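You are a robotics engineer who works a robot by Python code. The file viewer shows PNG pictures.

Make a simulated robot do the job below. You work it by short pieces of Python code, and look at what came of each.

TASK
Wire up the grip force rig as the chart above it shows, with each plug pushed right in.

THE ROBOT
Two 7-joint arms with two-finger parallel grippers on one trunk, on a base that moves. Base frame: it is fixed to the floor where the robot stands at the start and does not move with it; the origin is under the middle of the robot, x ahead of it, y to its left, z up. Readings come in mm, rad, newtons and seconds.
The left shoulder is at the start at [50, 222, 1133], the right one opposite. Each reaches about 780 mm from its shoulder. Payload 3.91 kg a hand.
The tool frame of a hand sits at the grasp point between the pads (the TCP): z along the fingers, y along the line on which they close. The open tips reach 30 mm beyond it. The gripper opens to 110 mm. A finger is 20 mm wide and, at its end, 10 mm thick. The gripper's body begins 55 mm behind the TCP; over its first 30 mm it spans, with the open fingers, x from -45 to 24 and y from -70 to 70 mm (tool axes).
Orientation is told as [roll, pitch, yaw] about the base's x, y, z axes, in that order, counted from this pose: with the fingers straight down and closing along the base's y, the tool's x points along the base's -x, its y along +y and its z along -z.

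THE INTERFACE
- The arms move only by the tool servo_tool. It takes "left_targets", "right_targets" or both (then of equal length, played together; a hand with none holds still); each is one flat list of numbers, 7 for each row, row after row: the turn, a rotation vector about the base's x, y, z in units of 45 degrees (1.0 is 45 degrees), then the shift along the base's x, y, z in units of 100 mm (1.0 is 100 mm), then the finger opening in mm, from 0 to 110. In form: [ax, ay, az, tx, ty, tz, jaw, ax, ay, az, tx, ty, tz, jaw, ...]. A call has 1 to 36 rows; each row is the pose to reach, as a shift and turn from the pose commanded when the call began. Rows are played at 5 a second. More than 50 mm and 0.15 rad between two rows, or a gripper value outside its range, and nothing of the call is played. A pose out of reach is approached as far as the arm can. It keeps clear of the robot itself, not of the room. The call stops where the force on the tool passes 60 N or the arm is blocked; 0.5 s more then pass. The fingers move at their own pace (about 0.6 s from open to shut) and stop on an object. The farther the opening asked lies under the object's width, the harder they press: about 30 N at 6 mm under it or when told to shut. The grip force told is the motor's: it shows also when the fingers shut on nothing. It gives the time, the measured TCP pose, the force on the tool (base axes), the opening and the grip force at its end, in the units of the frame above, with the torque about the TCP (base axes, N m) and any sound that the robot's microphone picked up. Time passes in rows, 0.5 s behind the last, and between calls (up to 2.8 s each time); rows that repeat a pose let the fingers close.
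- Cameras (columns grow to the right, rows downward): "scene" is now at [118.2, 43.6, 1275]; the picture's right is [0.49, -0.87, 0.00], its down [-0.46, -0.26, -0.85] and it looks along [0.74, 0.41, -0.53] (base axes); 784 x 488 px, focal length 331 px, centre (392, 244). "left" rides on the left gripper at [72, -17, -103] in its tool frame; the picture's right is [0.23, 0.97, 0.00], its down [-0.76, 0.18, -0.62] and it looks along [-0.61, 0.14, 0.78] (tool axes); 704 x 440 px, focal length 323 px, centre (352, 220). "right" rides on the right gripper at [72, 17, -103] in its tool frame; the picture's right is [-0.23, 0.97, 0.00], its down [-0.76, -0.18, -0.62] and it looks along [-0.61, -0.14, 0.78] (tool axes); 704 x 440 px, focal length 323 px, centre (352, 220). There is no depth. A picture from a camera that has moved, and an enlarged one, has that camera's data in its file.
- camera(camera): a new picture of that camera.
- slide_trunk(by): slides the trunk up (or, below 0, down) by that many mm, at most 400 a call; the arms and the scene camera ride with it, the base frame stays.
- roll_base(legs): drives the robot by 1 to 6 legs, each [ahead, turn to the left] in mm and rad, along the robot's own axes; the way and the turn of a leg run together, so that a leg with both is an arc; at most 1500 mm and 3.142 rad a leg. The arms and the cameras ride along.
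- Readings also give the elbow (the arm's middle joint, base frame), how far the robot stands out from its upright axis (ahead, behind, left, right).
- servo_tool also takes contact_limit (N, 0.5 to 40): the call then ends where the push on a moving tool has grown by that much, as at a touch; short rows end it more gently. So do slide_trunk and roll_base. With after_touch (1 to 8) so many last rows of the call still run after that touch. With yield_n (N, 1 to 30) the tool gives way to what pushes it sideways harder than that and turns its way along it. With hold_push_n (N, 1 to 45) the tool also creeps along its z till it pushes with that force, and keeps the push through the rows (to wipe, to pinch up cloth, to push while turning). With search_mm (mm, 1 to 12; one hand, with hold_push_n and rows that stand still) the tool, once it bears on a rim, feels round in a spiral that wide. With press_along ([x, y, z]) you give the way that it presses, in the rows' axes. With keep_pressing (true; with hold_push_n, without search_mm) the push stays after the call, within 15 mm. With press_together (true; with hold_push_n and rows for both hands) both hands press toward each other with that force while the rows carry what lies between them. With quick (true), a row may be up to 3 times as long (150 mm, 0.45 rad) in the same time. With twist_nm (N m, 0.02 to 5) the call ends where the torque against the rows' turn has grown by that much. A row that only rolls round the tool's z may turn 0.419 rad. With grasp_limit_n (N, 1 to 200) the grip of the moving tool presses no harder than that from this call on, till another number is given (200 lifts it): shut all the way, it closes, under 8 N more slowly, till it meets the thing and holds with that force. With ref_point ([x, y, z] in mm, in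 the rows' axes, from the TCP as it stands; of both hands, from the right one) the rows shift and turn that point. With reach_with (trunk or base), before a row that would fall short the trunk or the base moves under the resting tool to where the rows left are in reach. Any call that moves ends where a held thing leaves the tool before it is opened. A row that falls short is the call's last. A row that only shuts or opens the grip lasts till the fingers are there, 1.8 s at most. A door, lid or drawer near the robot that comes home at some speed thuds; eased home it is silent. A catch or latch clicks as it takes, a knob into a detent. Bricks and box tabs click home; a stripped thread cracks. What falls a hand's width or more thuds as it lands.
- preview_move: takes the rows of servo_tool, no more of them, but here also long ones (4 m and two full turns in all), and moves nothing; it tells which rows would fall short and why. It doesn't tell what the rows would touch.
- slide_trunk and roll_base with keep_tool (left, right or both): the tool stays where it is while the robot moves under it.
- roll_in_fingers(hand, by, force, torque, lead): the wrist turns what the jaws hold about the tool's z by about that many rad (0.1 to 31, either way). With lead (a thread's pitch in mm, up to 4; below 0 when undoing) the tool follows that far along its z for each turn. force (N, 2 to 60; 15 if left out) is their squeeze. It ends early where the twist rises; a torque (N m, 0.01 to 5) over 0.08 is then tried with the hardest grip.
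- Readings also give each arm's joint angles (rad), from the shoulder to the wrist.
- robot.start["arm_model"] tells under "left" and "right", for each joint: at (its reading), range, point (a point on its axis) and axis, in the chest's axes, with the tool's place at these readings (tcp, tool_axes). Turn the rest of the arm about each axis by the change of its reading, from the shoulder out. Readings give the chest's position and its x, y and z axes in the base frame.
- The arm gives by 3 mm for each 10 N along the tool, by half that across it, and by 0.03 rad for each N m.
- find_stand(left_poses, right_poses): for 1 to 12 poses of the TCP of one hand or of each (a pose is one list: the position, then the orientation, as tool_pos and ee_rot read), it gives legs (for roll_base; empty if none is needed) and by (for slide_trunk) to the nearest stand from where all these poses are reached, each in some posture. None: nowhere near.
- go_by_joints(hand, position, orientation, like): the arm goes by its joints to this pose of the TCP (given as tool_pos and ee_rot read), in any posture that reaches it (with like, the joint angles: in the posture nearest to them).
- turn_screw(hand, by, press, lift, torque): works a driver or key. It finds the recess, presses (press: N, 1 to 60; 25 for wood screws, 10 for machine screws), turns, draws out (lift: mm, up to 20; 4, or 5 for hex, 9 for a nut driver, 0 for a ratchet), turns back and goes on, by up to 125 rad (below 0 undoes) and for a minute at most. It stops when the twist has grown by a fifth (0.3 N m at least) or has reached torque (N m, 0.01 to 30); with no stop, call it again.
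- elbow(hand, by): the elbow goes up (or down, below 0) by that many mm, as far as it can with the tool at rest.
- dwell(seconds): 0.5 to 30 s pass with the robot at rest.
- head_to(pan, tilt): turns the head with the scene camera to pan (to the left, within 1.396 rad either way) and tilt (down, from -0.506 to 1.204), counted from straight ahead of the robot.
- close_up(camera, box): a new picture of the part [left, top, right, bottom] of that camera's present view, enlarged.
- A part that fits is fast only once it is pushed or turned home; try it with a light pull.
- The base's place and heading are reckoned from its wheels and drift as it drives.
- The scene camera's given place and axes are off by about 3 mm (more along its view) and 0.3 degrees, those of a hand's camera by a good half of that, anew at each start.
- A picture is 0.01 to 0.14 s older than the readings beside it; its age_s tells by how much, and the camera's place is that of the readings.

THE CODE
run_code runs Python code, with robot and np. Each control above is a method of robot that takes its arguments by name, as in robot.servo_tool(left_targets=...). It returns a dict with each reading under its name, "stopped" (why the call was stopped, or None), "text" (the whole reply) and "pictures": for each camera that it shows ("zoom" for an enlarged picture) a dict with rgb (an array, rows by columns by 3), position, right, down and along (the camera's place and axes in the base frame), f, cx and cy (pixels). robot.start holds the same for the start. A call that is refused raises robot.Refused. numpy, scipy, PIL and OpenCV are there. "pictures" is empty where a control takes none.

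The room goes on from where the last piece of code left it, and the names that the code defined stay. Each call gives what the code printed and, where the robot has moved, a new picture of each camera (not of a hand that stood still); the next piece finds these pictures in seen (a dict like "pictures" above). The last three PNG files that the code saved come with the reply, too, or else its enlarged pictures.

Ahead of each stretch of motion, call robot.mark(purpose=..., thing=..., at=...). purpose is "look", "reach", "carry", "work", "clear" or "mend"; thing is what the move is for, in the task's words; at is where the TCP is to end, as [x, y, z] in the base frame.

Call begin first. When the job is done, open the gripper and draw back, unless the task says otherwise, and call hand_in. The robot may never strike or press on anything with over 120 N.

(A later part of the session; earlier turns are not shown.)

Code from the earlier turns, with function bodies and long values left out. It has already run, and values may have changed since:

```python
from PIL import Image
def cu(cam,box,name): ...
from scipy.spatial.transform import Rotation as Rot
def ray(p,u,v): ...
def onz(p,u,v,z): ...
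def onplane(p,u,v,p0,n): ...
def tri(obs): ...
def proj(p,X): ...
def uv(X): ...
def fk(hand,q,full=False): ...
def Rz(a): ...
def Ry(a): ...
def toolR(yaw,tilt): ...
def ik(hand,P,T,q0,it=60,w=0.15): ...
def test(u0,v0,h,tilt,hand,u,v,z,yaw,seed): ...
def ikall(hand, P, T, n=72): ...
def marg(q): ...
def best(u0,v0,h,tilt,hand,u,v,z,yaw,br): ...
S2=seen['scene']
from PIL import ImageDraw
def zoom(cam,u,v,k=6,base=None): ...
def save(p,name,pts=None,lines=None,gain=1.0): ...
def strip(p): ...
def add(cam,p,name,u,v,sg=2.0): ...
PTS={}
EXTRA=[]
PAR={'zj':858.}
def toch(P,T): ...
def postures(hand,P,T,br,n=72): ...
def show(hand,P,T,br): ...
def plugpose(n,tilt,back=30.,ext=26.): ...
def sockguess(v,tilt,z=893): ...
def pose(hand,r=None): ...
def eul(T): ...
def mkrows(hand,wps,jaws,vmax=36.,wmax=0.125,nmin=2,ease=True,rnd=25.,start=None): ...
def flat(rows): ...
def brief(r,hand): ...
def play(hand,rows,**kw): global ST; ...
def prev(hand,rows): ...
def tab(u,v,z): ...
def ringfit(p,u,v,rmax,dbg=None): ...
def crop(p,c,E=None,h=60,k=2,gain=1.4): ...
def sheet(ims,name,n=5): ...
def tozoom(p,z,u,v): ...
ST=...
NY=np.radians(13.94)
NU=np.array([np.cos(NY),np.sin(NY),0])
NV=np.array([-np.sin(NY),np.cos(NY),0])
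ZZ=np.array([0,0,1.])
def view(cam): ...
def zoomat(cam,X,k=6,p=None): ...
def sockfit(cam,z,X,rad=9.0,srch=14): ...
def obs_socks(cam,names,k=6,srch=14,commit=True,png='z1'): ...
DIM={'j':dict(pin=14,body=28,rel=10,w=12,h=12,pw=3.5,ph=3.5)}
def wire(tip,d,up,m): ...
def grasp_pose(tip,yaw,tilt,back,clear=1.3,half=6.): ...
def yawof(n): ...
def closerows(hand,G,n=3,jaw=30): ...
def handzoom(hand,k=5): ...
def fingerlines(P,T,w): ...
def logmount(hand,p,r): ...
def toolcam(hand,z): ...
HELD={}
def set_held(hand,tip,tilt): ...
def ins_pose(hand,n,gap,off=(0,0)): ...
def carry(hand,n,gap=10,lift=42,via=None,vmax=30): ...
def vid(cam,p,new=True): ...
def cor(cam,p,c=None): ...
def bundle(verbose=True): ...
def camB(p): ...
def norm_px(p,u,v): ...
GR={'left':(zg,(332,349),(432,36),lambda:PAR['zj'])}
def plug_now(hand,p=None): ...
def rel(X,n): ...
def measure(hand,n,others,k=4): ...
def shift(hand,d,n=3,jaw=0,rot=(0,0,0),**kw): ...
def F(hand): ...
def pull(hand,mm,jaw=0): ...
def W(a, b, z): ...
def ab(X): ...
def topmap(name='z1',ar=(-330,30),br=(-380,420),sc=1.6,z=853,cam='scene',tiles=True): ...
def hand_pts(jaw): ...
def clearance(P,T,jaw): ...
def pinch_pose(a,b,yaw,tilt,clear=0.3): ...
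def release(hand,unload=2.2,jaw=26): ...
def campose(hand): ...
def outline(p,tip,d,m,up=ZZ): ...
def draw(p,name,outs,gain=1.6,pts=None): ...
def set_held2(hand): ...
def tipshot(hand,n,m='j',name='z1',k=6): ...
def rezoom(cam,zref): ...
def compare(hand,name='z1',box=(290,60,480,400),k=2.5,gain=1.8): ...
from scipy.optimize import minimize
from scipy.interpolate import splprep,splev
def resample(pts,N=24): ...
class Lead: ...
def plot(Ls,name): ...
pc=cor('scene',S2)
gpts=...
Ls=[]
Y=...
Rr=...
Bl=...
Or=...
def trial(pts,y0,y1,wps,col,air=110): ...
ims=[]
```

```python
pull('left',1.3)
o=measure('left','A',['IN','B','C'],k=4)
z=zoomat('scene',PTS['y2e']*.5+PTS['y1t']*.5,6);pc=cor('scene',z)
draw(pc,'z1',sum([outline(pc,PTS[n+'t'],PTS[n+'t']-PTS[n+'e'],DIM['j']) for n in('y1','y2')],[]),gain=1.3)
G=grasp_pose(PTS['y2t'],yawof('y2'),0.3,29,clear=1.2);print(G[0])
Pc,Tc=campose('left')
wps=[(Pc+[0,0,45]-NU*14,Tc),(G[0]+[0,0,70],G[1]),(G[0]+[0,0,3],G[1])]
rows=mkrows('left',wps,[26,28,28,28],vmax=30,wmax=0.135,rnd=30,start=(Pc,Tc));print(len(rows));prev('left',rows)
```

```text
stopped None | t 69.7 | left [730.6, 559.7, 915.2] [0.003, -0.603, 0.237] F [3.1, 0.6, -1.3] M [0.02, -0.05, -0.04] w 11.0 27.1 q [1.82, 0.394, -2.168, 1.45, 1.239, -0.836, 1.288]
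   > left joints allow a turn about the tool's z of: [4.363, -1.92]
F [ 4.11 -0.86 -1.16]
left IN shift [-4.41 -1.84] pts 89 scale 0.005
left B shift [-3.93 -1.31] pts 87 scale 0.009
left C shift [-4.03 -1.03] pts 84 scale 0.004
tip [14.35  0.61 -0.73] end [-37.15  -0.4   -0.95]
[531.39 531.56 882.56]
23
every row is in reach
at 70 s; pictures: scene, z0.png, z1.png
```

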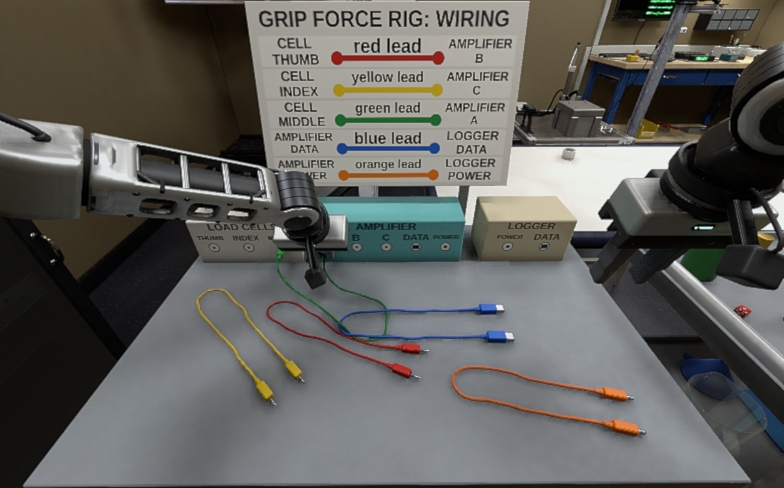

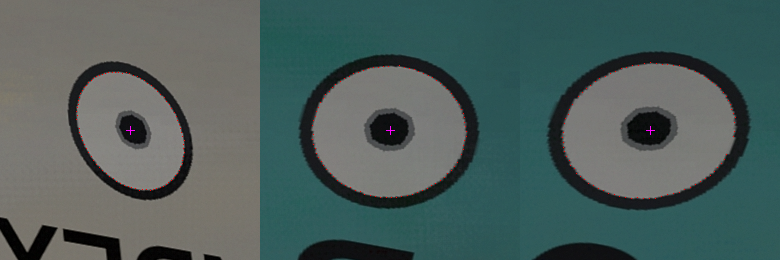

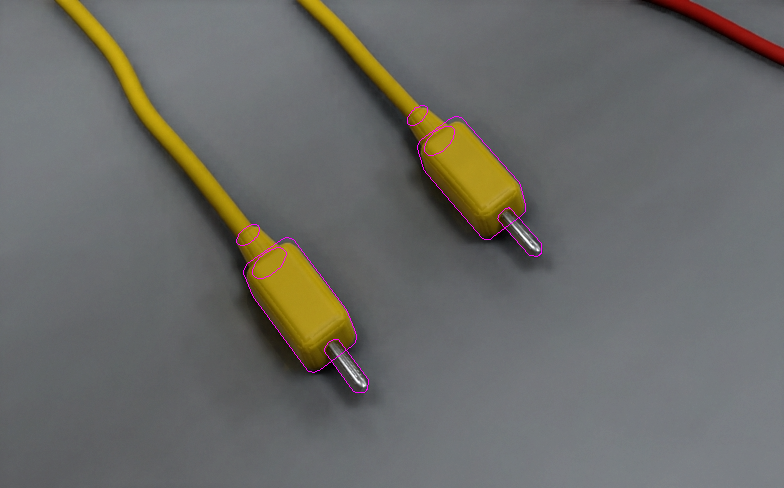

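```python
robot.mark(purpose='clear',thing='green plug in AMPLIFIER A',at=[float(x) for x in Pc])
release('left',1.5)
robot.mark(purpose='reach',thing='yellow lead, first plug',at=[float(x) for x in G[0]])
wps=[(Pc+[0,0,45]-NU*14,Tc),(G[0]+[0,0,62],G[1]),(G[0]+[0,0,6],G[1])]
rows=mkrows('left',wps,[26,28,28,28],vmax=30,wmax=0.135,rnd=26,start=(Pc+NU*0.,Tc))
play('left',rows)
z=handzoom('left',3);pc=cor('left',z);draw(pc,'z1',sum([outline(pc,PTS[n+'t'],PTS[n+'t']-PTS[n+'e'],DIM['j']) for n in('y1','y2')],[]),gain=1.3)
Pc,Tc=campose('left');print(Pc-G[0],np.round(eul(Tc),4).tolist(),np.round(eul(G[1]),4).tolist())
```

```text
stopped None | t 70.4 | left [732.9, 558.9, 916.4] [0.002, -0.603, 0.237] F [0.0, 0.2, 0.2] M [0.02, -0.01, -0.04] w 25.6 0.0 q [1.82, 0.394, -2.169, 1.454, 1.237, -0.836, 1.29]
   > left joints allow a turn about the tool's z of: [4.363, -1.92]
stopped None | t 75.5 | left [530.2, 529.8, 888.1] [0.002, -0.297, -2.106] F [-0.2, -0.7, -0.3] M [0.01, 0.02, 0.0] w 27.8 0.1 q [1.726, 0.728, -1.976, 1.772, 1.937, -1.196, -1.438]
   > left joints allow a turn about the tool's z of: [1.571, -4.712]
[-1.35 -2.99  6.6 ] [0.0036, -0.2969, -2.1074] [0.0, -0.3, -2.1039]
at 75 s; pictures: scene, left, z1.png
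```

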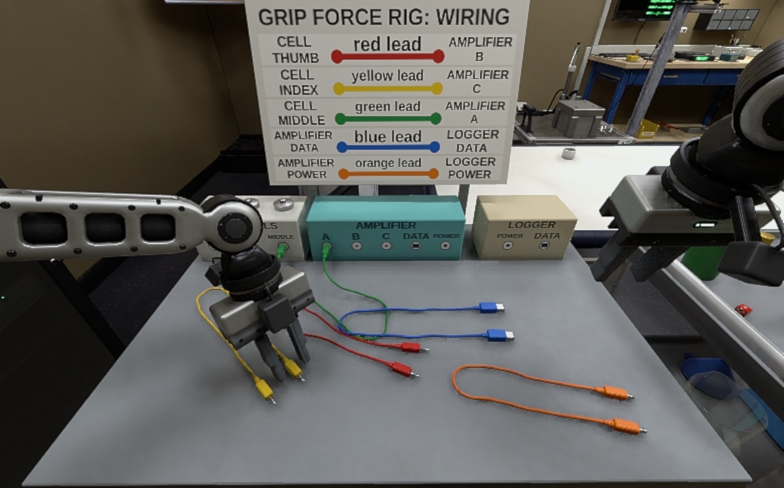

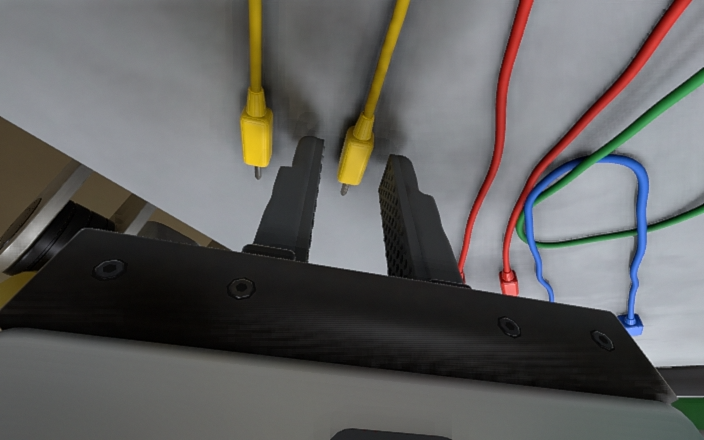

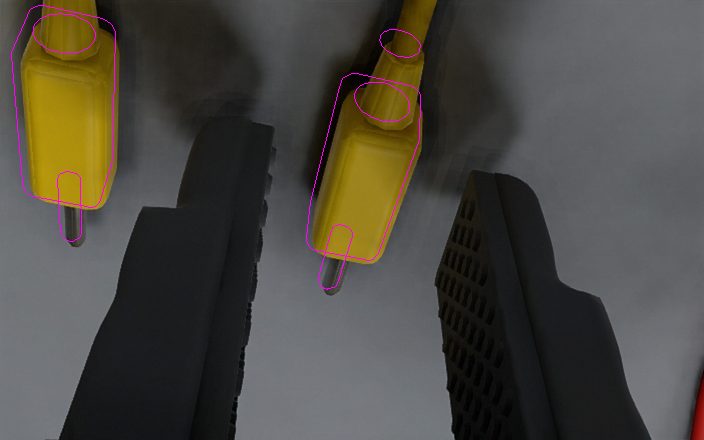

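```python
add('left',z,'y2t',331,291,3);add('left',z,'y2e',405,50,3);add('left',z,'y1t',76,243,3);bundle(False)
def descend_grip(hand,G,jaw=28):
    Pc,Tc=campose(hand);print('to go',G[0]-Pc)
    rows=mkrows(hand,[G],[jaw,jaw],nmin=3,ease=False,start=(Pc,Tc));rows[:,:3]=0
    play(hand,rows,contact_limit=5)
    if ST['stopped']: return False
    play(hand,[[0,0,0,0,0,0,0]]);return True
G=grasp_pose(PTS['y2t'],yawof('y2'),0.297,29,clear=1.2)
descend_grip('left',G)
zg=handzoom('left',4);save(zg,'z1',gain=1.6)
zo=zoomat('left',PTS['y1t']*.5+PTS['y1e']*.5,3);save(zo,'z2',gain=1.4)
```

```text
to go [ 1.67  1.95 -6.19]
stopped None | t 76.6 | left [530.7, 532.8, 882.4] [0.002, -0.297, -2.106] F [0.8, 0.3, 1.2] M [-0.01, 0.01, -0.02] w 27.8 0.2 q [1.731, 0.719, -2.004, 1.759, 1.944, -1.175, -1.454]
   > left joints allow a turn about the tool's z of: [1.571, -4.712]
stopped None | t 77.1 | left [530.8, 532.9, 882.4] [-0.001, -0.294, -2.105] F [0.0, 0.2, -0.5] M [0.0, -0.01, -0.01] w 10.9 30.5 q [1.73, 0.719, -2.004, 1.759, 1.944, -1.175, -1.454]
   > left joints allow a turn about the tool's z of: [1.571, -4.712]
at 77 s; pictures: scene, left, z1.png, z2.png
```

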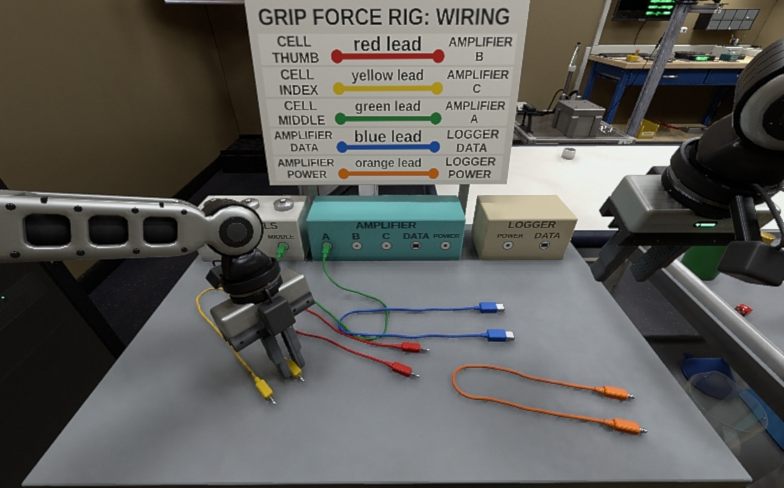

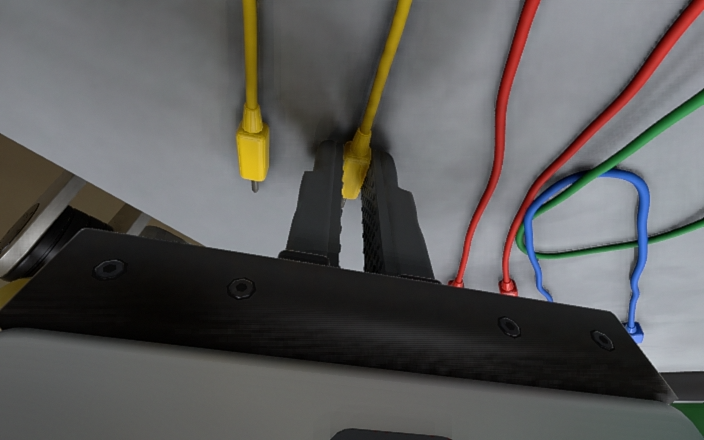

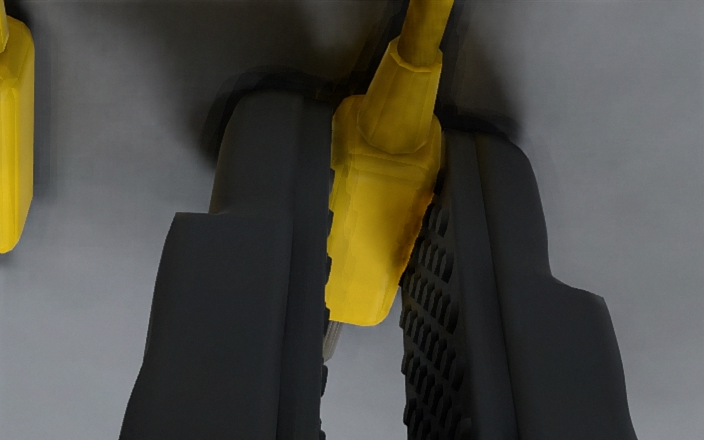

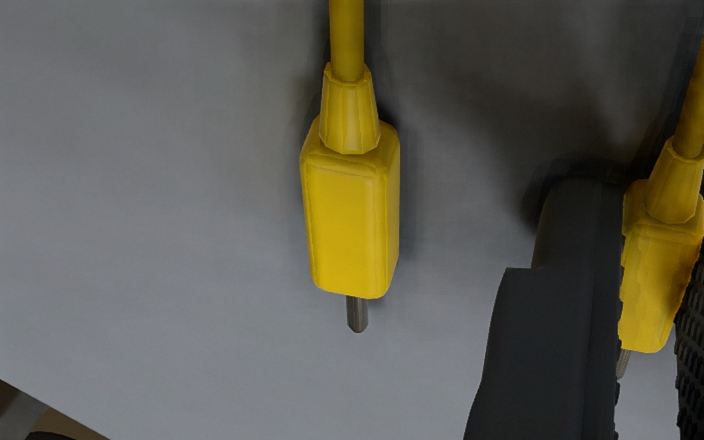

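```python
add('left',zo,'y1t',358,330,3);add('left',zo,'y1e',347,71,3);bundle(False)
GR['left']=(zg,(323,358),(417,52),lambda:PAR['zj'])
Pc,Tc=set_held2('left');t,e=plug_now('left');print(np.linalg.norm(t-e))
draw(cor('left',zg),'z2',outline(cor('left',zg),t,t-e,DIM['j']))
ims=[]
for w in ([((-190,150),70),((-120,230),55),((-80,270),10),((-38,270),0)],[((-200,140),100),((-150,200),35),((-80,270),0),((-38,270),0)],[((-220,200),60),((-170,260),60),((-80,270),15),((-38,270),0)]):
    ims.append(plot(trial(Y,-135,-135,w,(255,255,0),air=140),None))
sheet(ims,'z1',2)
```

```text
{'tip': array([-27.75,   0.68,  35.6 ]), 'tilt': 0.29477937941155563} end [21.55  0.08 20.63]
51.52893570776162
[([-274.0, 158.0], -118), ([-271.0, 151.0], -100)]
[([-280.0, 152.0], -119), ([-277.0, 141.0], -99)]
[([-266.0, 160.0], -110), ([-245.0, 179.0], -84)]
at 77 s; pictures: z2.png, z1.png
```

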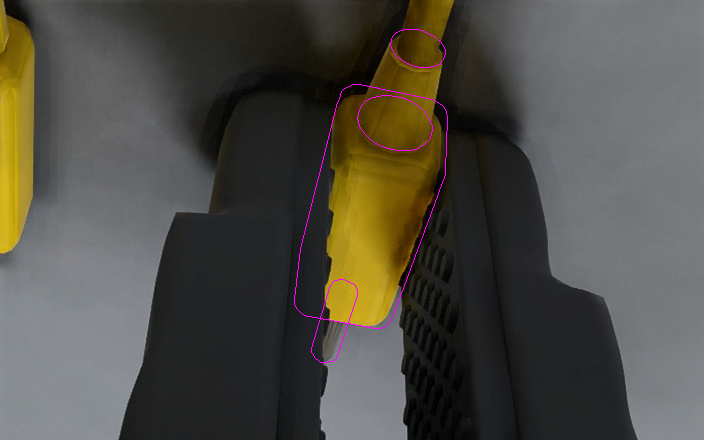

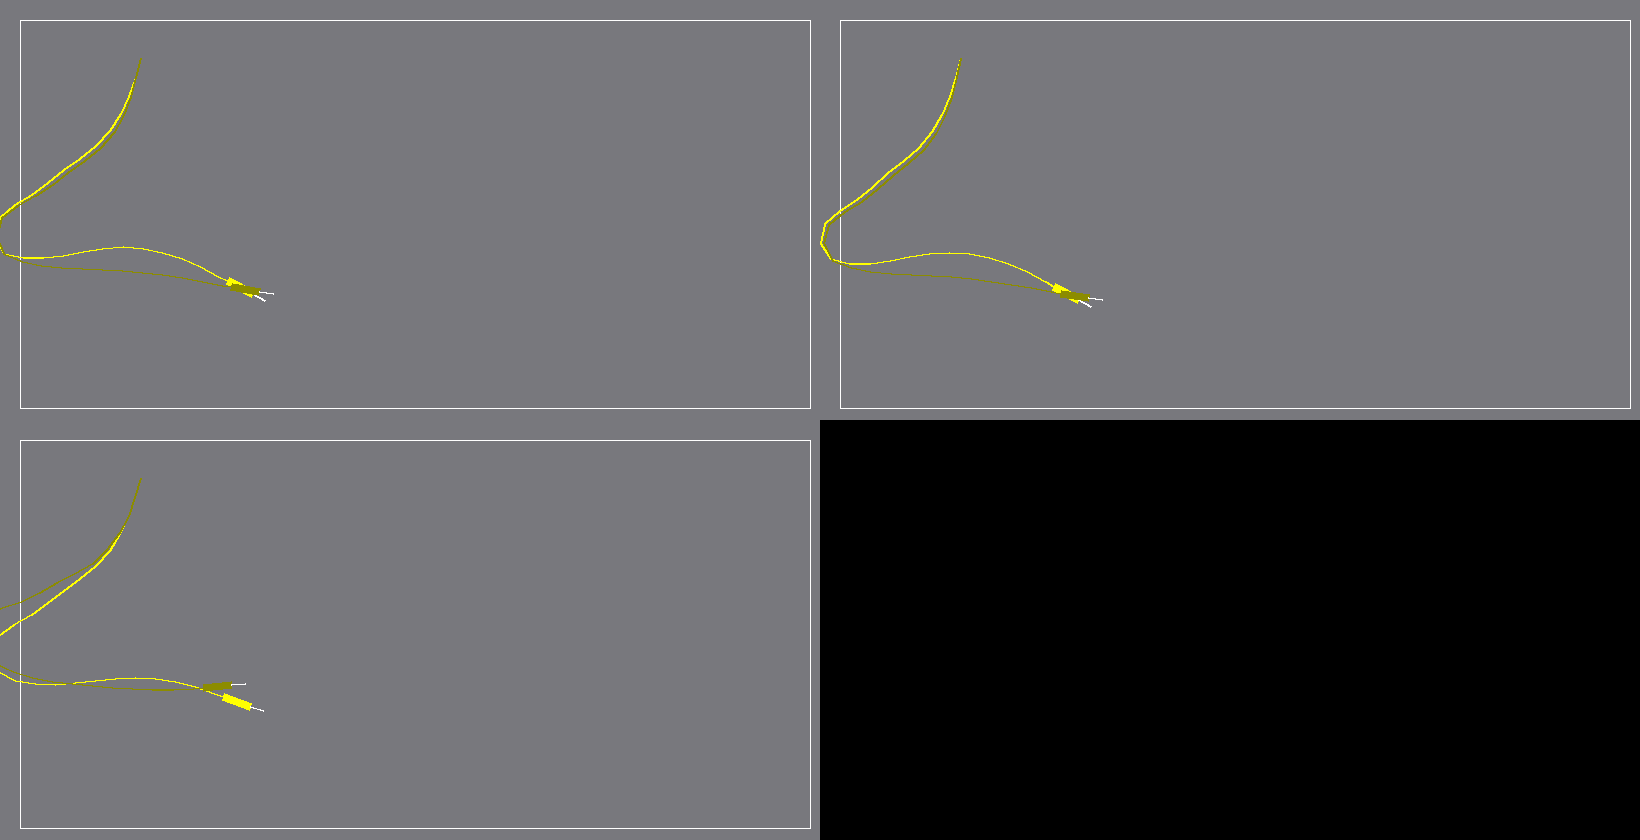

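```python
def via(hand,a,b,z,yaw):  # waypoint by the plug's body
    H=HELD[hand];T=toolR(NY+np.radians(yaw),H['tilt']);d=np.array([np.cos(NY+np.radians(yaw)),np.sin(NY+np.radians(yaw)),0])
    return W(a,b,z)+d*28-T@H['tip'],T
A=ins_pose('left','IN',9,(0.4,-0.3));B=ins_pose('left','IN',40,(0,6))
wps=[(Pc+ZZ*40,Tc),via('left',-170,180,915,-55),B,A]
rows=mkrows('left',wps,[0]*5,vmax=26,wmax=0.125,rnd=26,start=(Pc,Tc));print(len(rows))
print(min(clearance(Pc+r_[3:6]*100,Rot.from_rotvec(r_[:3]*np.pi/4).as_matrix()@Tc,12)[0] for r_ in rows))
robot.mark(purpose='carry',thing='yellow lead, plug for CELL INDEX',at=[float(x) for x in A[0]])
play('left',rows)
o=measure('left','IN',['TH','IN','A'],k=4)
z=tipshot('left','IN',k=4)
```

```text
23
27.598186721779918
stopped None | t 82.1 | left [691.9, 709.2, 916.2] [0.0, -0.296, 0.246] F [0.2, 0.8, -0.1] M [0.0, 0.03, 0.02] w 10.9 30.0 q [1.784, 0.653, -2.089, 1.213, 1.719, -1.016, 0.543]
   > left joints allow a turn about the tool's z of: [3.491, -2.443]
left TH shift [-0.6  -1.58] pts 90 scale 0.015
left IN shift [-2.52 -2.44] pts 33 scale -0.001
left A shift [-11.18  -5.42] pts 44 scale 0.003
tip [-7.34  1.25  0.59] end [-58.84   0.43   0.43]
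at 82 s; pictures: scene, left, z0.png, z1.png, z1r.png
```

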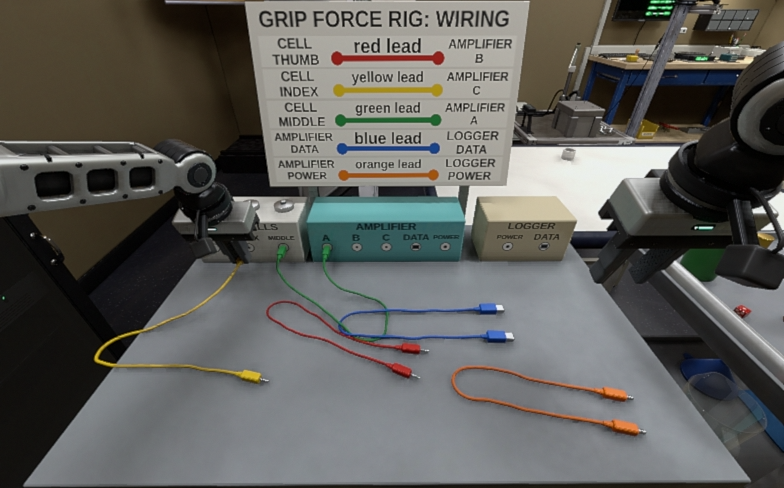

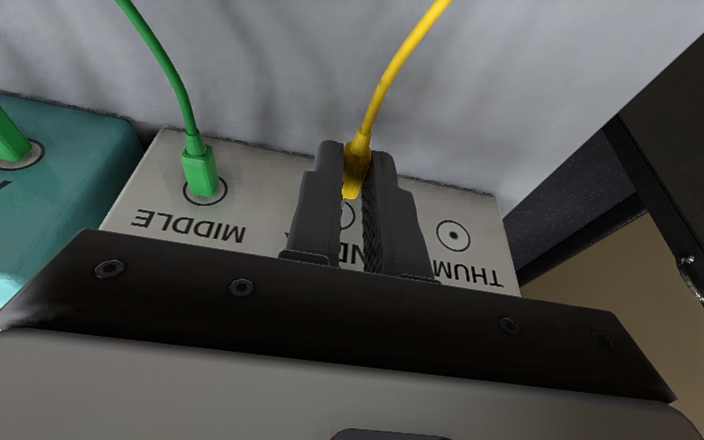

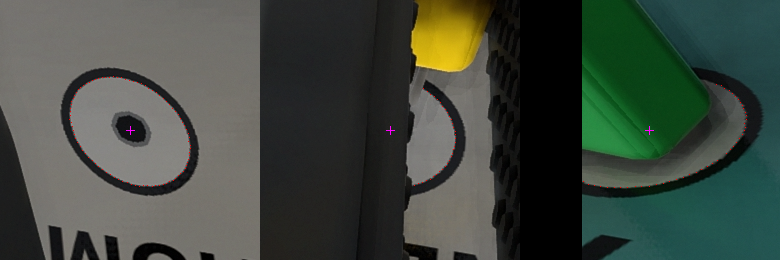

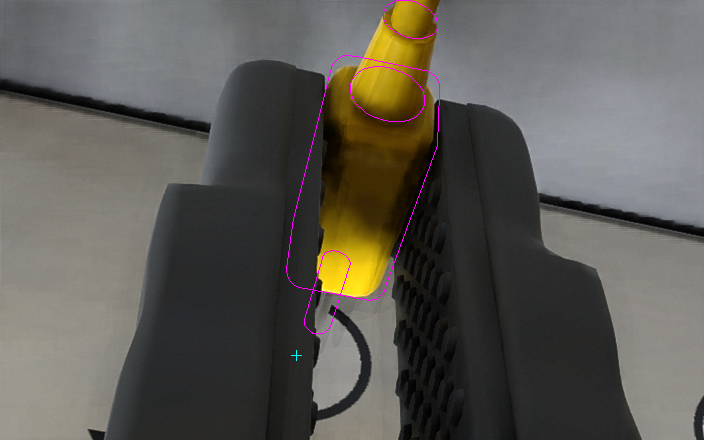

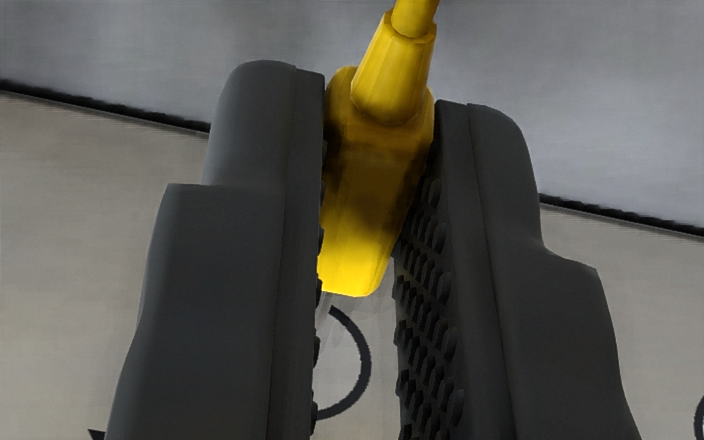

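```python
robot.mark(purpose='carry',thing='yellow lead, plug into CELL INDEX',at=[float(x) for x in ins_pose('left','IN',-14)[0]])
shift('left',[4.6,-0.9,-0.9],n=3,contact_limit=4)
o=measure('left','IN',['TH','IN','MI'],k=4)
z=tipshot('left','IN',k=5)
```

```text
stopped None | t 83.1 | left [695.7, 710.6, 914.5] [-0.002, -0.299, 0.247] F [0.5, 0.0, 1.0] M [-0.03, 0.02, -0.04] w 10.9 29.2 q [1.773, 0.641, -2.082, 1.183, 1.726, -1.018, 0.525]
   > left joints allow a turn about the tool's z of: [3.491, -2.618]
left TH shift [ 4.52 -6.11] pts 87 scale 0.005
left IN shift [ 6.21 -6.19] pts 34 scale -0.005
left MI shift [ 6.46 -7.26] pts 63 scale 0.003
tip [-2.38  1.63 -0.27] end [-53.91   0.91  -0.48]
at 83 s; pictures: scene, left, z0.png, z1.png, z1r.png
```

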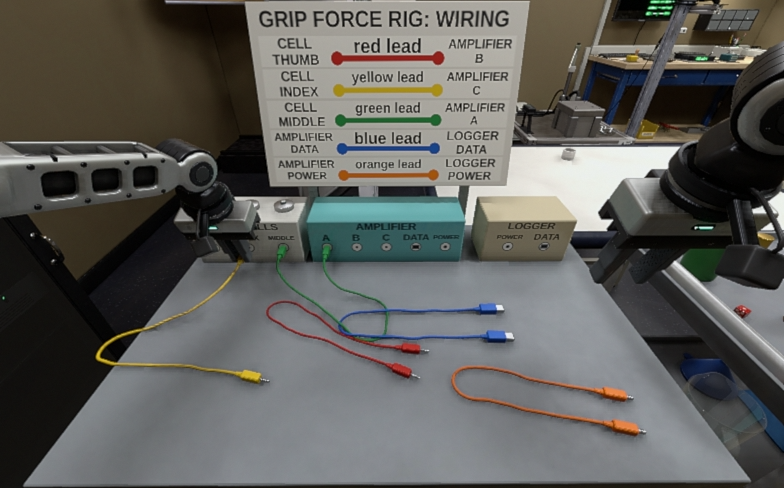

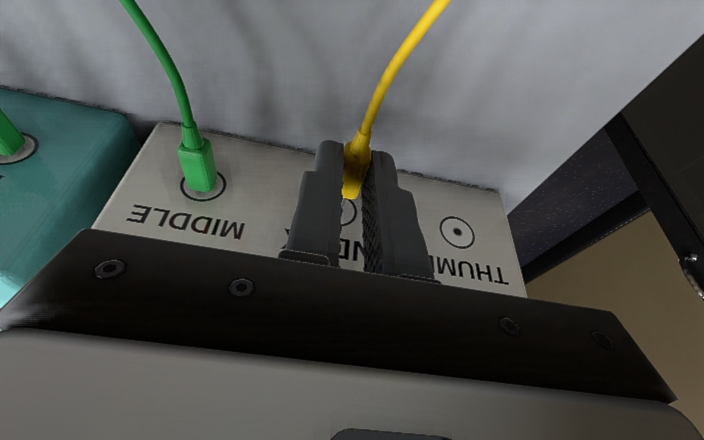

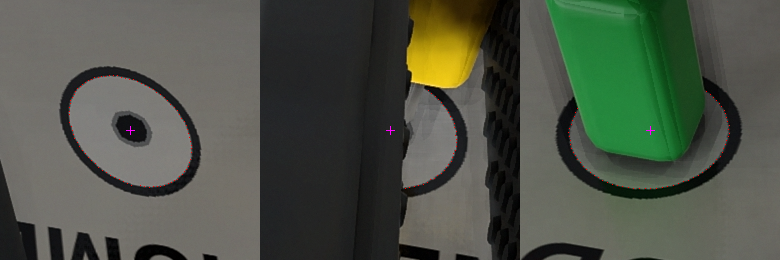

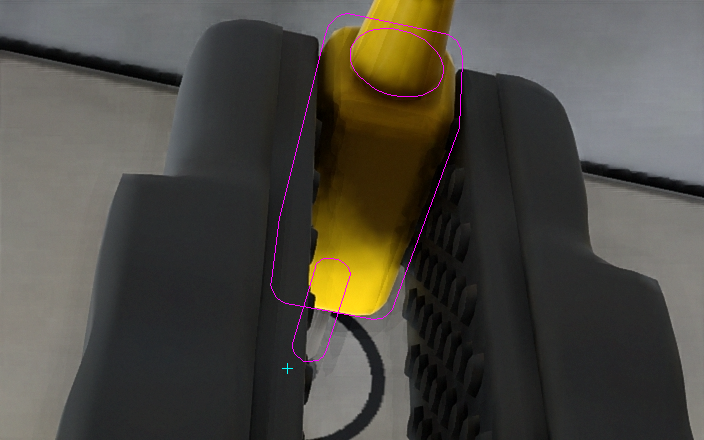

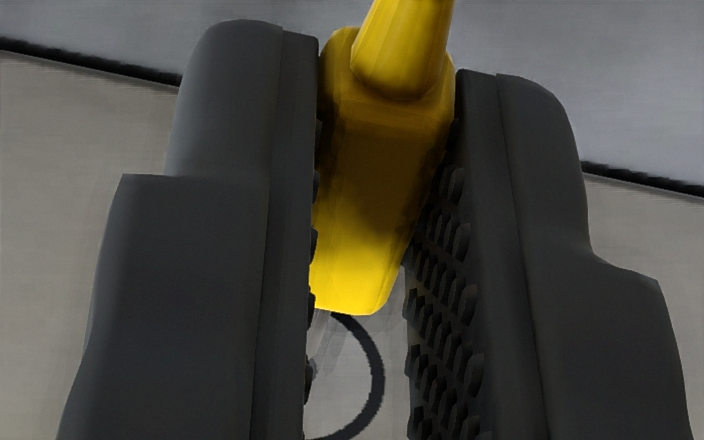

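```python
def feed(hand,lat,dz,depth,step=1.4,limit=8,lead=0.6):
    n=int(np.ceil(depth/step));rows=[[0,0,0,*((NU*lead+NV*lat+ZZ*dz)/100),0]]
    rows+=[[0,0,0,*((NU*(lead+(depth-lead)*(i+1)/n)+NV*lat+ZZ*dz)/100),0] for i in range(n)]
    play(hand,rows,contact_limit=limit);print('F',F(hand))
robot.mark(purpose='work',thing='push yellow plug into CELL INDEX',at=[float(x) for x in ins_pose('left','IN',-14)[0]])
feed('left',-1.2,-0.1,10)
o=measure('left','IN',['TH','IN','MI'],k=4)
z=tipshot('left','IN',k=5)
```

```text
stopped None | t 85.2 | left [704.6, 711.5, 915.8] [0.002, -0.297, 0.246] F [-3.0, 0.9, 2.4] M [0.06, 0.0, 0.08] w 10.9 30.5 q [1.765, 0.604, -2.093, 1.119, 1.759, -1.018, 0.494]
   > left joints allow a turn about the tool's z of: [3.491, -2.618]
F [-2.69  1.6   2.4 ]
left TH shift [0.62 6.01] pts 89 scale 0.015
left IN shift [-0.72  6.12] pts 30 scale 0.006
left MI shift [-4.66  5.59] pts 62 scale 0.013
tip [6.09 0.76 0.19] end [-45.42  -0.09   0.17]
at 85 s; pictures: scene, left, z0.png, z1.png, z1r.png
```

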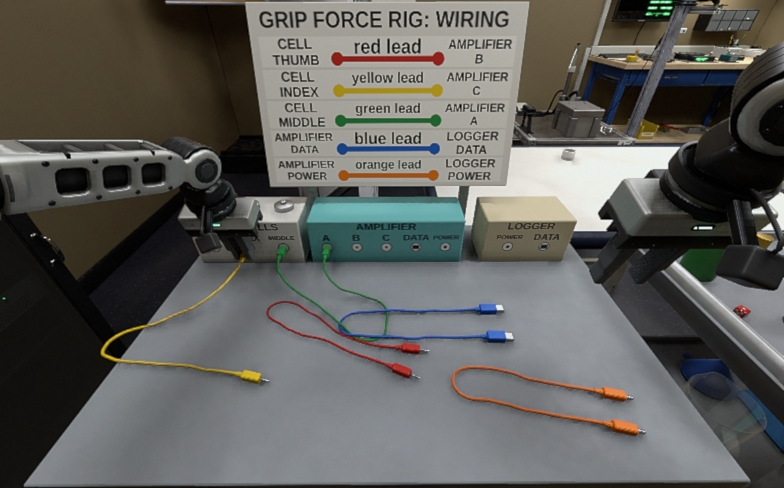

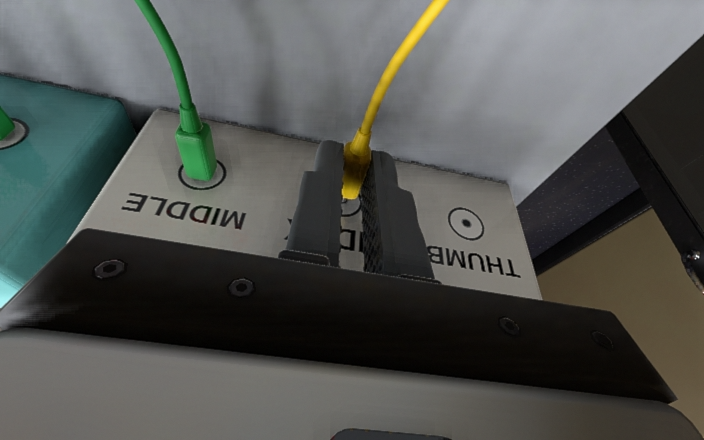

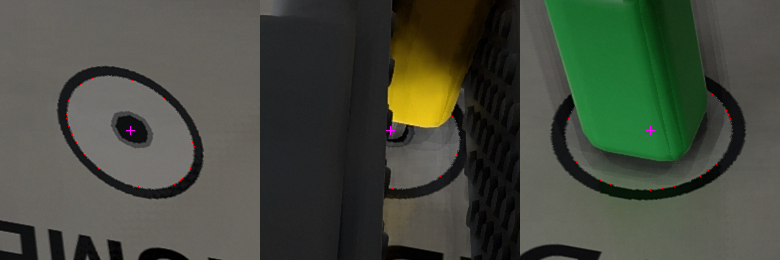

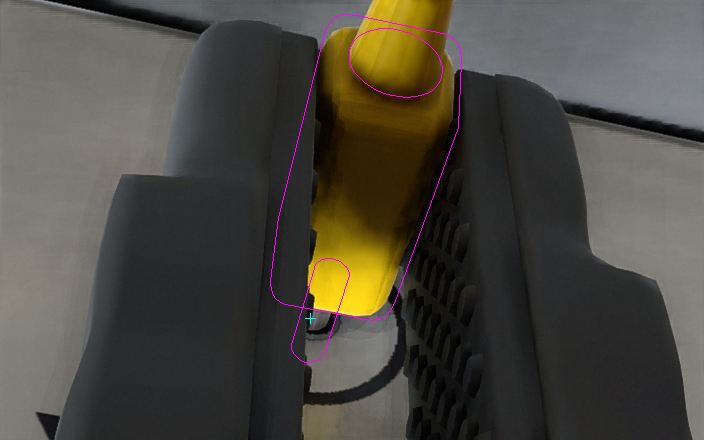

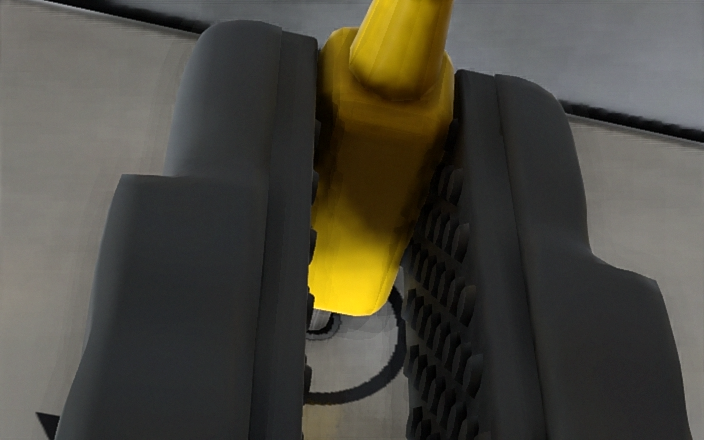

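```python
def home(hand,n,others,dist,lat=0,dz=0,what='',limit=18,k=4,pullto=4.8):
    shift(hand,[dist,lat,dz],n=int(np.ceil(dist/1.6)),contact_limit=limit);f=F(hand);print('F',f);snap='snap' in ST['text'] or 'click' in ST['text']
    o=measure(hand,n,others,k=k)
    if not snap: return o
    robot.mark(purpose='work',thing='light pull on '+what,at=[float(x) for x in pose(hand)[0]])
    pull(hand,float(np.clip((-f[0]+pullto)/2.25,3,9)))
    return measure(hand,n,others,k=k)
o=home('left','IN',['TH','MI'],11,0.3,0.5,'yellow plug in CELL INDEX')
z=zoom('scene',252,377,6);save(z,'z1',gain=1.3);zy=z
```

```text
stopped None | t 86.9 | left [711.0, 713.7, 917.1] [0.002, -0.284, 0.25] F [-13.6, -2.4, 4.0] M [0.01, 0.15, 0.06] w 10.9 30.3 q [1.74, 0.569, -2.072, 1.04, 1.784, -1.042, 0.447]
   > left joints allow a turn about the tool's z of: [3.316, -2.618]
   > heard: snap
F [-13.78   0.95   4.  ]
left TH shift [0.95 0.04] pts 90 scale 0.006
left MI shift [4.03 0.46] pts 62 scale 0.003
tip [13.32  0.82  0.07] end [-38.2   -0.05   0.6 ]
stopped None | t 88.0 | left [711.2, 713.8, 916.3] [0.001, -0.307, 0.248] F [6.9, 3.1, -1.0] M [0.12, -0.13, 0.03] w 10.9 29.9 q [1.752, 0.593, -2.077, 1.091, 1.754, -1.014, 0.482]
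   > left joints allow a turn about the tool's z of: [3.491, -2.618]
F [ 6.97  2.28 -0.7 ]
left TH shift [ 0.33 -4.05] pts 87 scale 0.014
left MI shift [-7.66 -8.27] pts 62 scale 0.015
tip [13.15  0.74  0.3 ] end [-38.35  -0.1   -0.34]
at 88 s; pictures: scene, left, z0.png, z1.png
```

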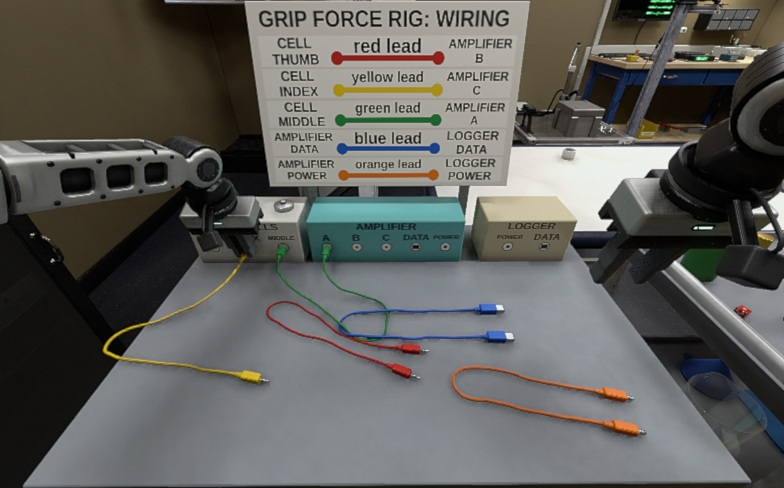

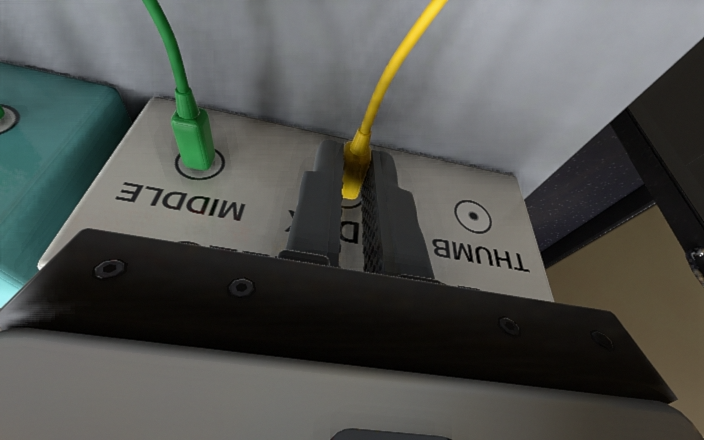

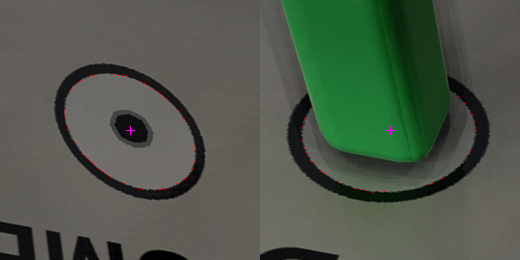

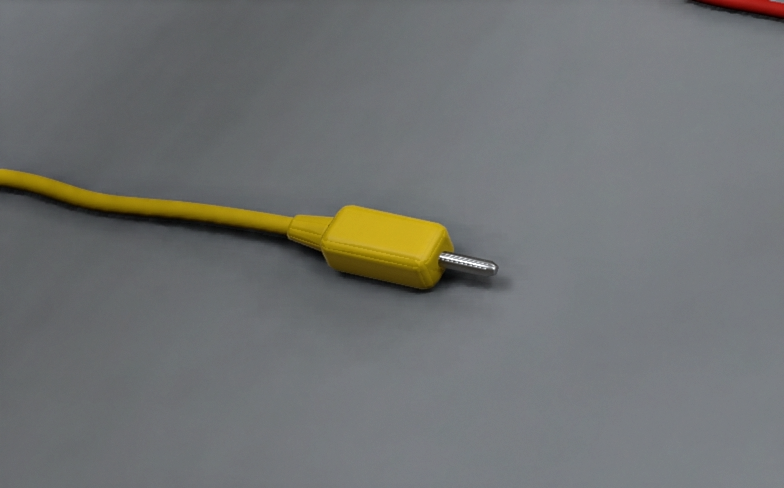

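```python
def locate(cam,z,tp,en,zz=None):
    pc=cor(cam,z);zz=zz or PAR['zj'];t=onz(pc,*tp,zz);e=onz(pc,*en,zz);d=t-e
    print('tip',ab(t),'len',round(np.linalg.norm(d),1),'yaw',round(np.degrees(np.arctan2(d[1],d[0])-NY),1));return t,e,np.arctan2(d[1],d[0])
t,e,yw=locate('scene',zy,(497,269),(291,228))
G=grasp_pose(t,yw,0.42,29,clear=1.0)
print('margins',marg(postures('left',*G,-1)).max())
Pc,Tc=campose('left')
wps=[(Pc+[0,0,42]-NU*14,Tc),(G[0]+[0,0,60],G[1]),(G[0]+[0,0,6],G[1])]
rows=mkrows('left',wps,[26,28,28,28],vmax=30,wmax=0.135,rnd=26,start=(Pc,Tc));print(len(rows))
robot.mark(purpose='clear',thing='yellow plug in CELL INDEX',at=[float(x) for x in Pc])
release('left',2.4)
robot.mark(purpose='reach',thing='yellow lead, second plug',at=[float(x) for x in G[0]])
play('left',rows)
z=handzoom('left',3);pc=cor('left',z);draw(pc,'z1',outline(pc,t,t-e,DIM['j']),gain=1.3)
Pc,Tc=campose('left');print(Pc-G[0],np.round(eul(Tc),4).tolist(),np.round(eul(G[1]),4).tolist())
save(zoomat('scene',W(-20,200,885),4.5),'z2',gain=1.5)
```

```text
tip [-265.12  158.28  856.  ] len 52.3 yaw -101.8
margins 0.604454521867885
18
stopped None | t 88.7 | left [709.5, 711.3, 915.3] [-0.001, -0.297, 0.248] F [-0.3, 0.3, 0.8] M [-0.01, 0.03, 0.01] w 25.9 0.1 q [1.749, 0.586, -2.073, 1.082, 1.761, -1.025, 0.476]
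   > left joints allow a turn about the tool's z of: [3.491, -2.618]
stopped None | t 92.7 | left [501.5, 586.6, 887.7] [-0.008, -0.409, -1.532] F [0.3, 0.1, -0.5] M [0.03, 0.0, -0.02] w 27.9 0.0 q [1.696, 1.065, -1.969, 1.915, 1.908, -1.063, -1.077]
   > left joints allow a turn about the tool's z of: [1.92, -4.189]
[-0.27 -1.52  5.55] [-0.0051, -0.4084, -1.5338] [0.0, -0.42, -1.5331]
at 93 s; pictures: scene, left, z1.png, z2.png
```

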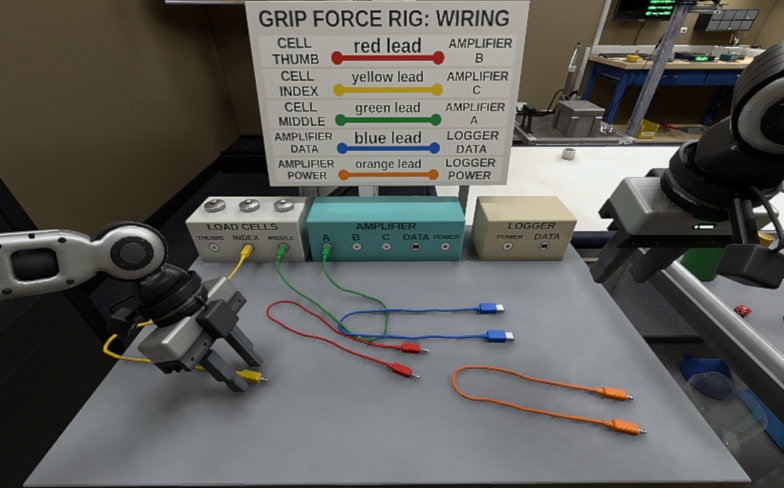

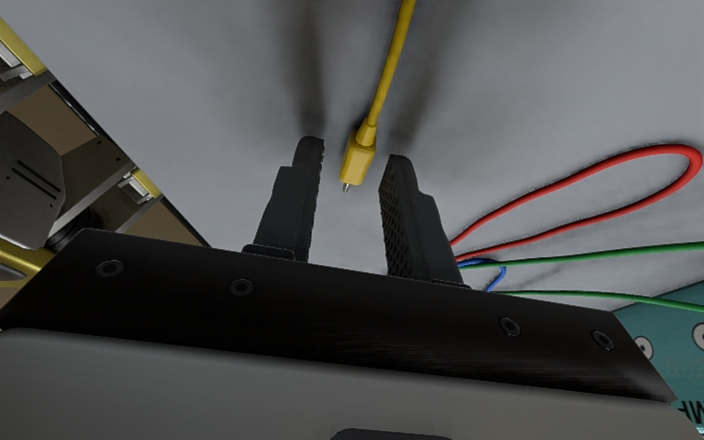

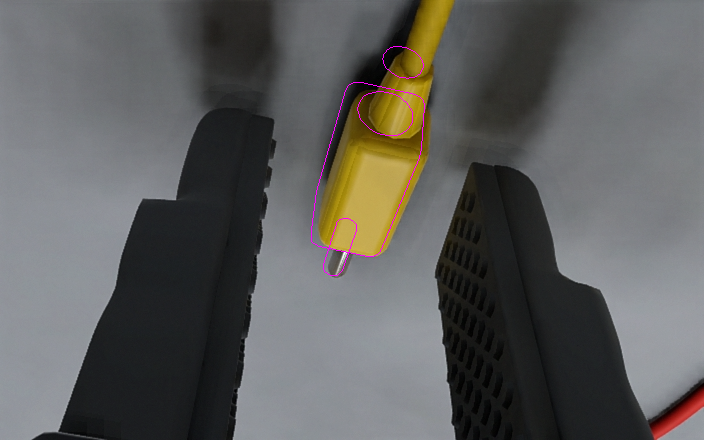

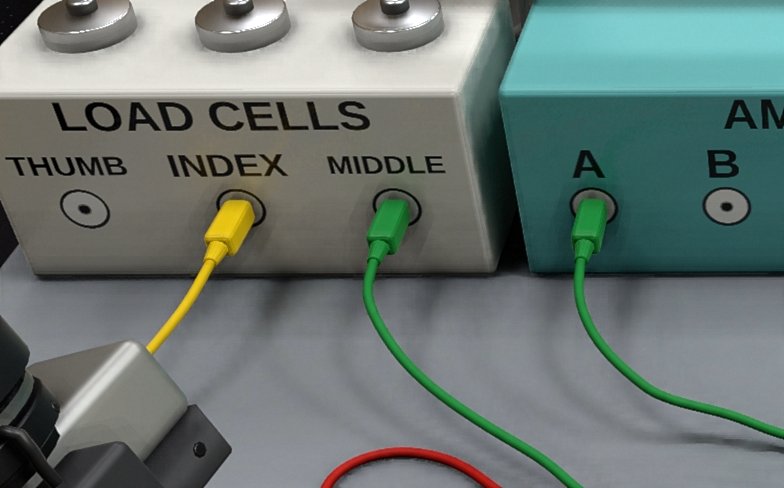

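```python
def newplug(n,obs,dz=0.):
    for cam,z_,tp,en in obs:
        add(cam,z_,n+'t',*tp,2.5);add(cam,z_,n+'e',*en,2.5)
    cam,z_,tp,en=obs[-1]
    for k,a in(('t',tp),('e',en)):
        PTS[n+k]=onz(cor(cam,z_),*a,PAR['zj']+dz);EXTRA.append(lambda P,K,m=n+k:(P[m][2]-K['zj']-dz)/0.3)
    bundle(False);print(n,ab(PTS[n+'t']),np.linalg.norm(PTS[n+'t']-PTS[n+'e']).round(1),np.degrees(yawof(n)-NY).round(1))
newplug('y3',[('scene',zy,(497,269),(291,228)),('left',z,(336,273),(413,65))])
G=grasp_pose(PTS['y3t'],yawof('y3'),0.409,29,clear=1.0)
descend_grip('left',G)
zg=handzoom('left',4);save(zg,'z1',gain=1.6)
```

```text
y3 [-264.78  158.25  856.  ] 52.2 -102.1
to go [ 1.45  1.15 -5.41]
stopped None | t 93.8 | left [503.5, 587.6, 884.3] [-0.005, -0.405, -1.531] F [0.2, 0.3, -1.0] M [0.0, 0.02, -0.01] w 27.9 0.0 q [1.686, 1.058, -1.969, 1.902, 1.904, -1.056, -1.084]
   > left joints allow a turn about the tool's z of: [1.92, -4.189]
stopped None | t 94.4 | left [503.4, 587.5, 884.2] [-0.005, -0.405, -1.533] F [-0.1, -0.2, -0.2] M [-0.01, -0.02, 0.05] w 10.9 29.5 q [1.686, 1.058, -1.969, 1.902, 1.904, -1.054, -1.084]
   > left joints allow a turn about the tool's z of: [1.92, -4.189]
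at 94 s; pictures: scene, left, z1.png
```

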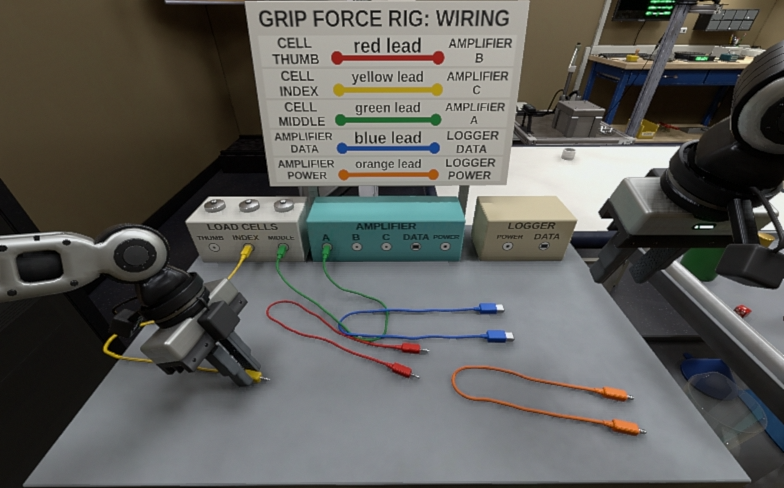

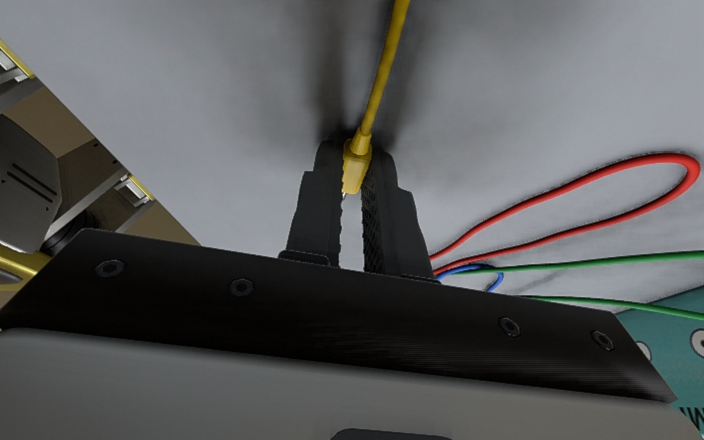

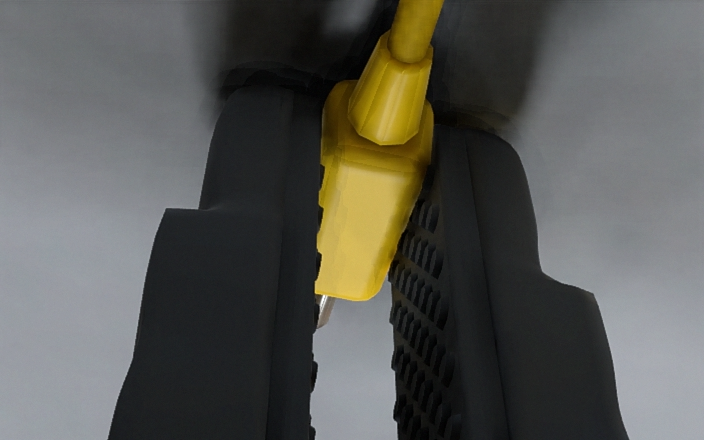

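```python
GR['left']=(zg,(313,325),(406,47),lambda:PAR['zj'])
Pc,Tc=set_held2('left');t,e=plug_now('left');print(np.linalg.norm(t-e))
draw(cor('left',zg),'z2',outline(cor('left',zg),t,t-e,DIM['j']))
A=ins_pose('left','C',9,(0.3,0));B=ins_pose('left','C',34,(0,14))
wps=[(Pc+ZZ*45,Tc),via('left',-170,60,935,-48),B,A]
rows=mkrows('left',wps,[0]*5,vmax=26,wmax=0.125,rnd=26,start=(Pc,Tc));print(len(rows))
print(min(clearance(Pc+r_[3:6]*100,Rot.from_rotvec(r_[:3]*np.pi/4).as_matrix()@Tc,12)[0] for r_ in rows))
txt=robot.preview_move(left_targets=flat(rows))['text'];print(txt)
if 'every row is in reach' in txt:
    robot.mark(purpose='carry',thing='yellow lead, plug for AMPLIFIER C',at=[float(x) for x in A[0]])
    play('left',rows)
    o=measure('left','C',['A','B','C','D','P'],k=4)
    z=tipshot('left','C',k=5)
```

```text
{'tip': array([-27.78,   0.51,  42.11]), 'tilt': 0.40725390505237447} end [21.46 -0.01 20.87]
53.6307109076726
19
30.122870821479324
every row is in reach
stopped None | t 98.6 | left [749.4, 448.3, 916.7] [0.002, -0.408, 0.238] F [0.3, -0.4, -0.5] M [0.02, 0.02, -0.03] w 10.9 29.8 q [1.738, 0.068, -2.028, 1.1, 1.557, -1.045, 1.093]
   > left joints allow a turn about the tool's z of: [4.014, -1.92]
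left A shift [-4.17  5.68] pts 60 scale 0.004
left B shift [-3.52  5.32] pts 74 scale 0.007
left C shift [-2.73  5.26] pts 27 scale -0.003
left D shift [-3.83  5.19] pts 88 scale 0.006
left P shift [-3.84  4.82] pts 87 scale 0.005
tip [-7.65  2.97  0.24] end [-61.28   2.6    0.12]
at 99 s; pictures: scene, left, z0.png, z1.png, z1r.png
```

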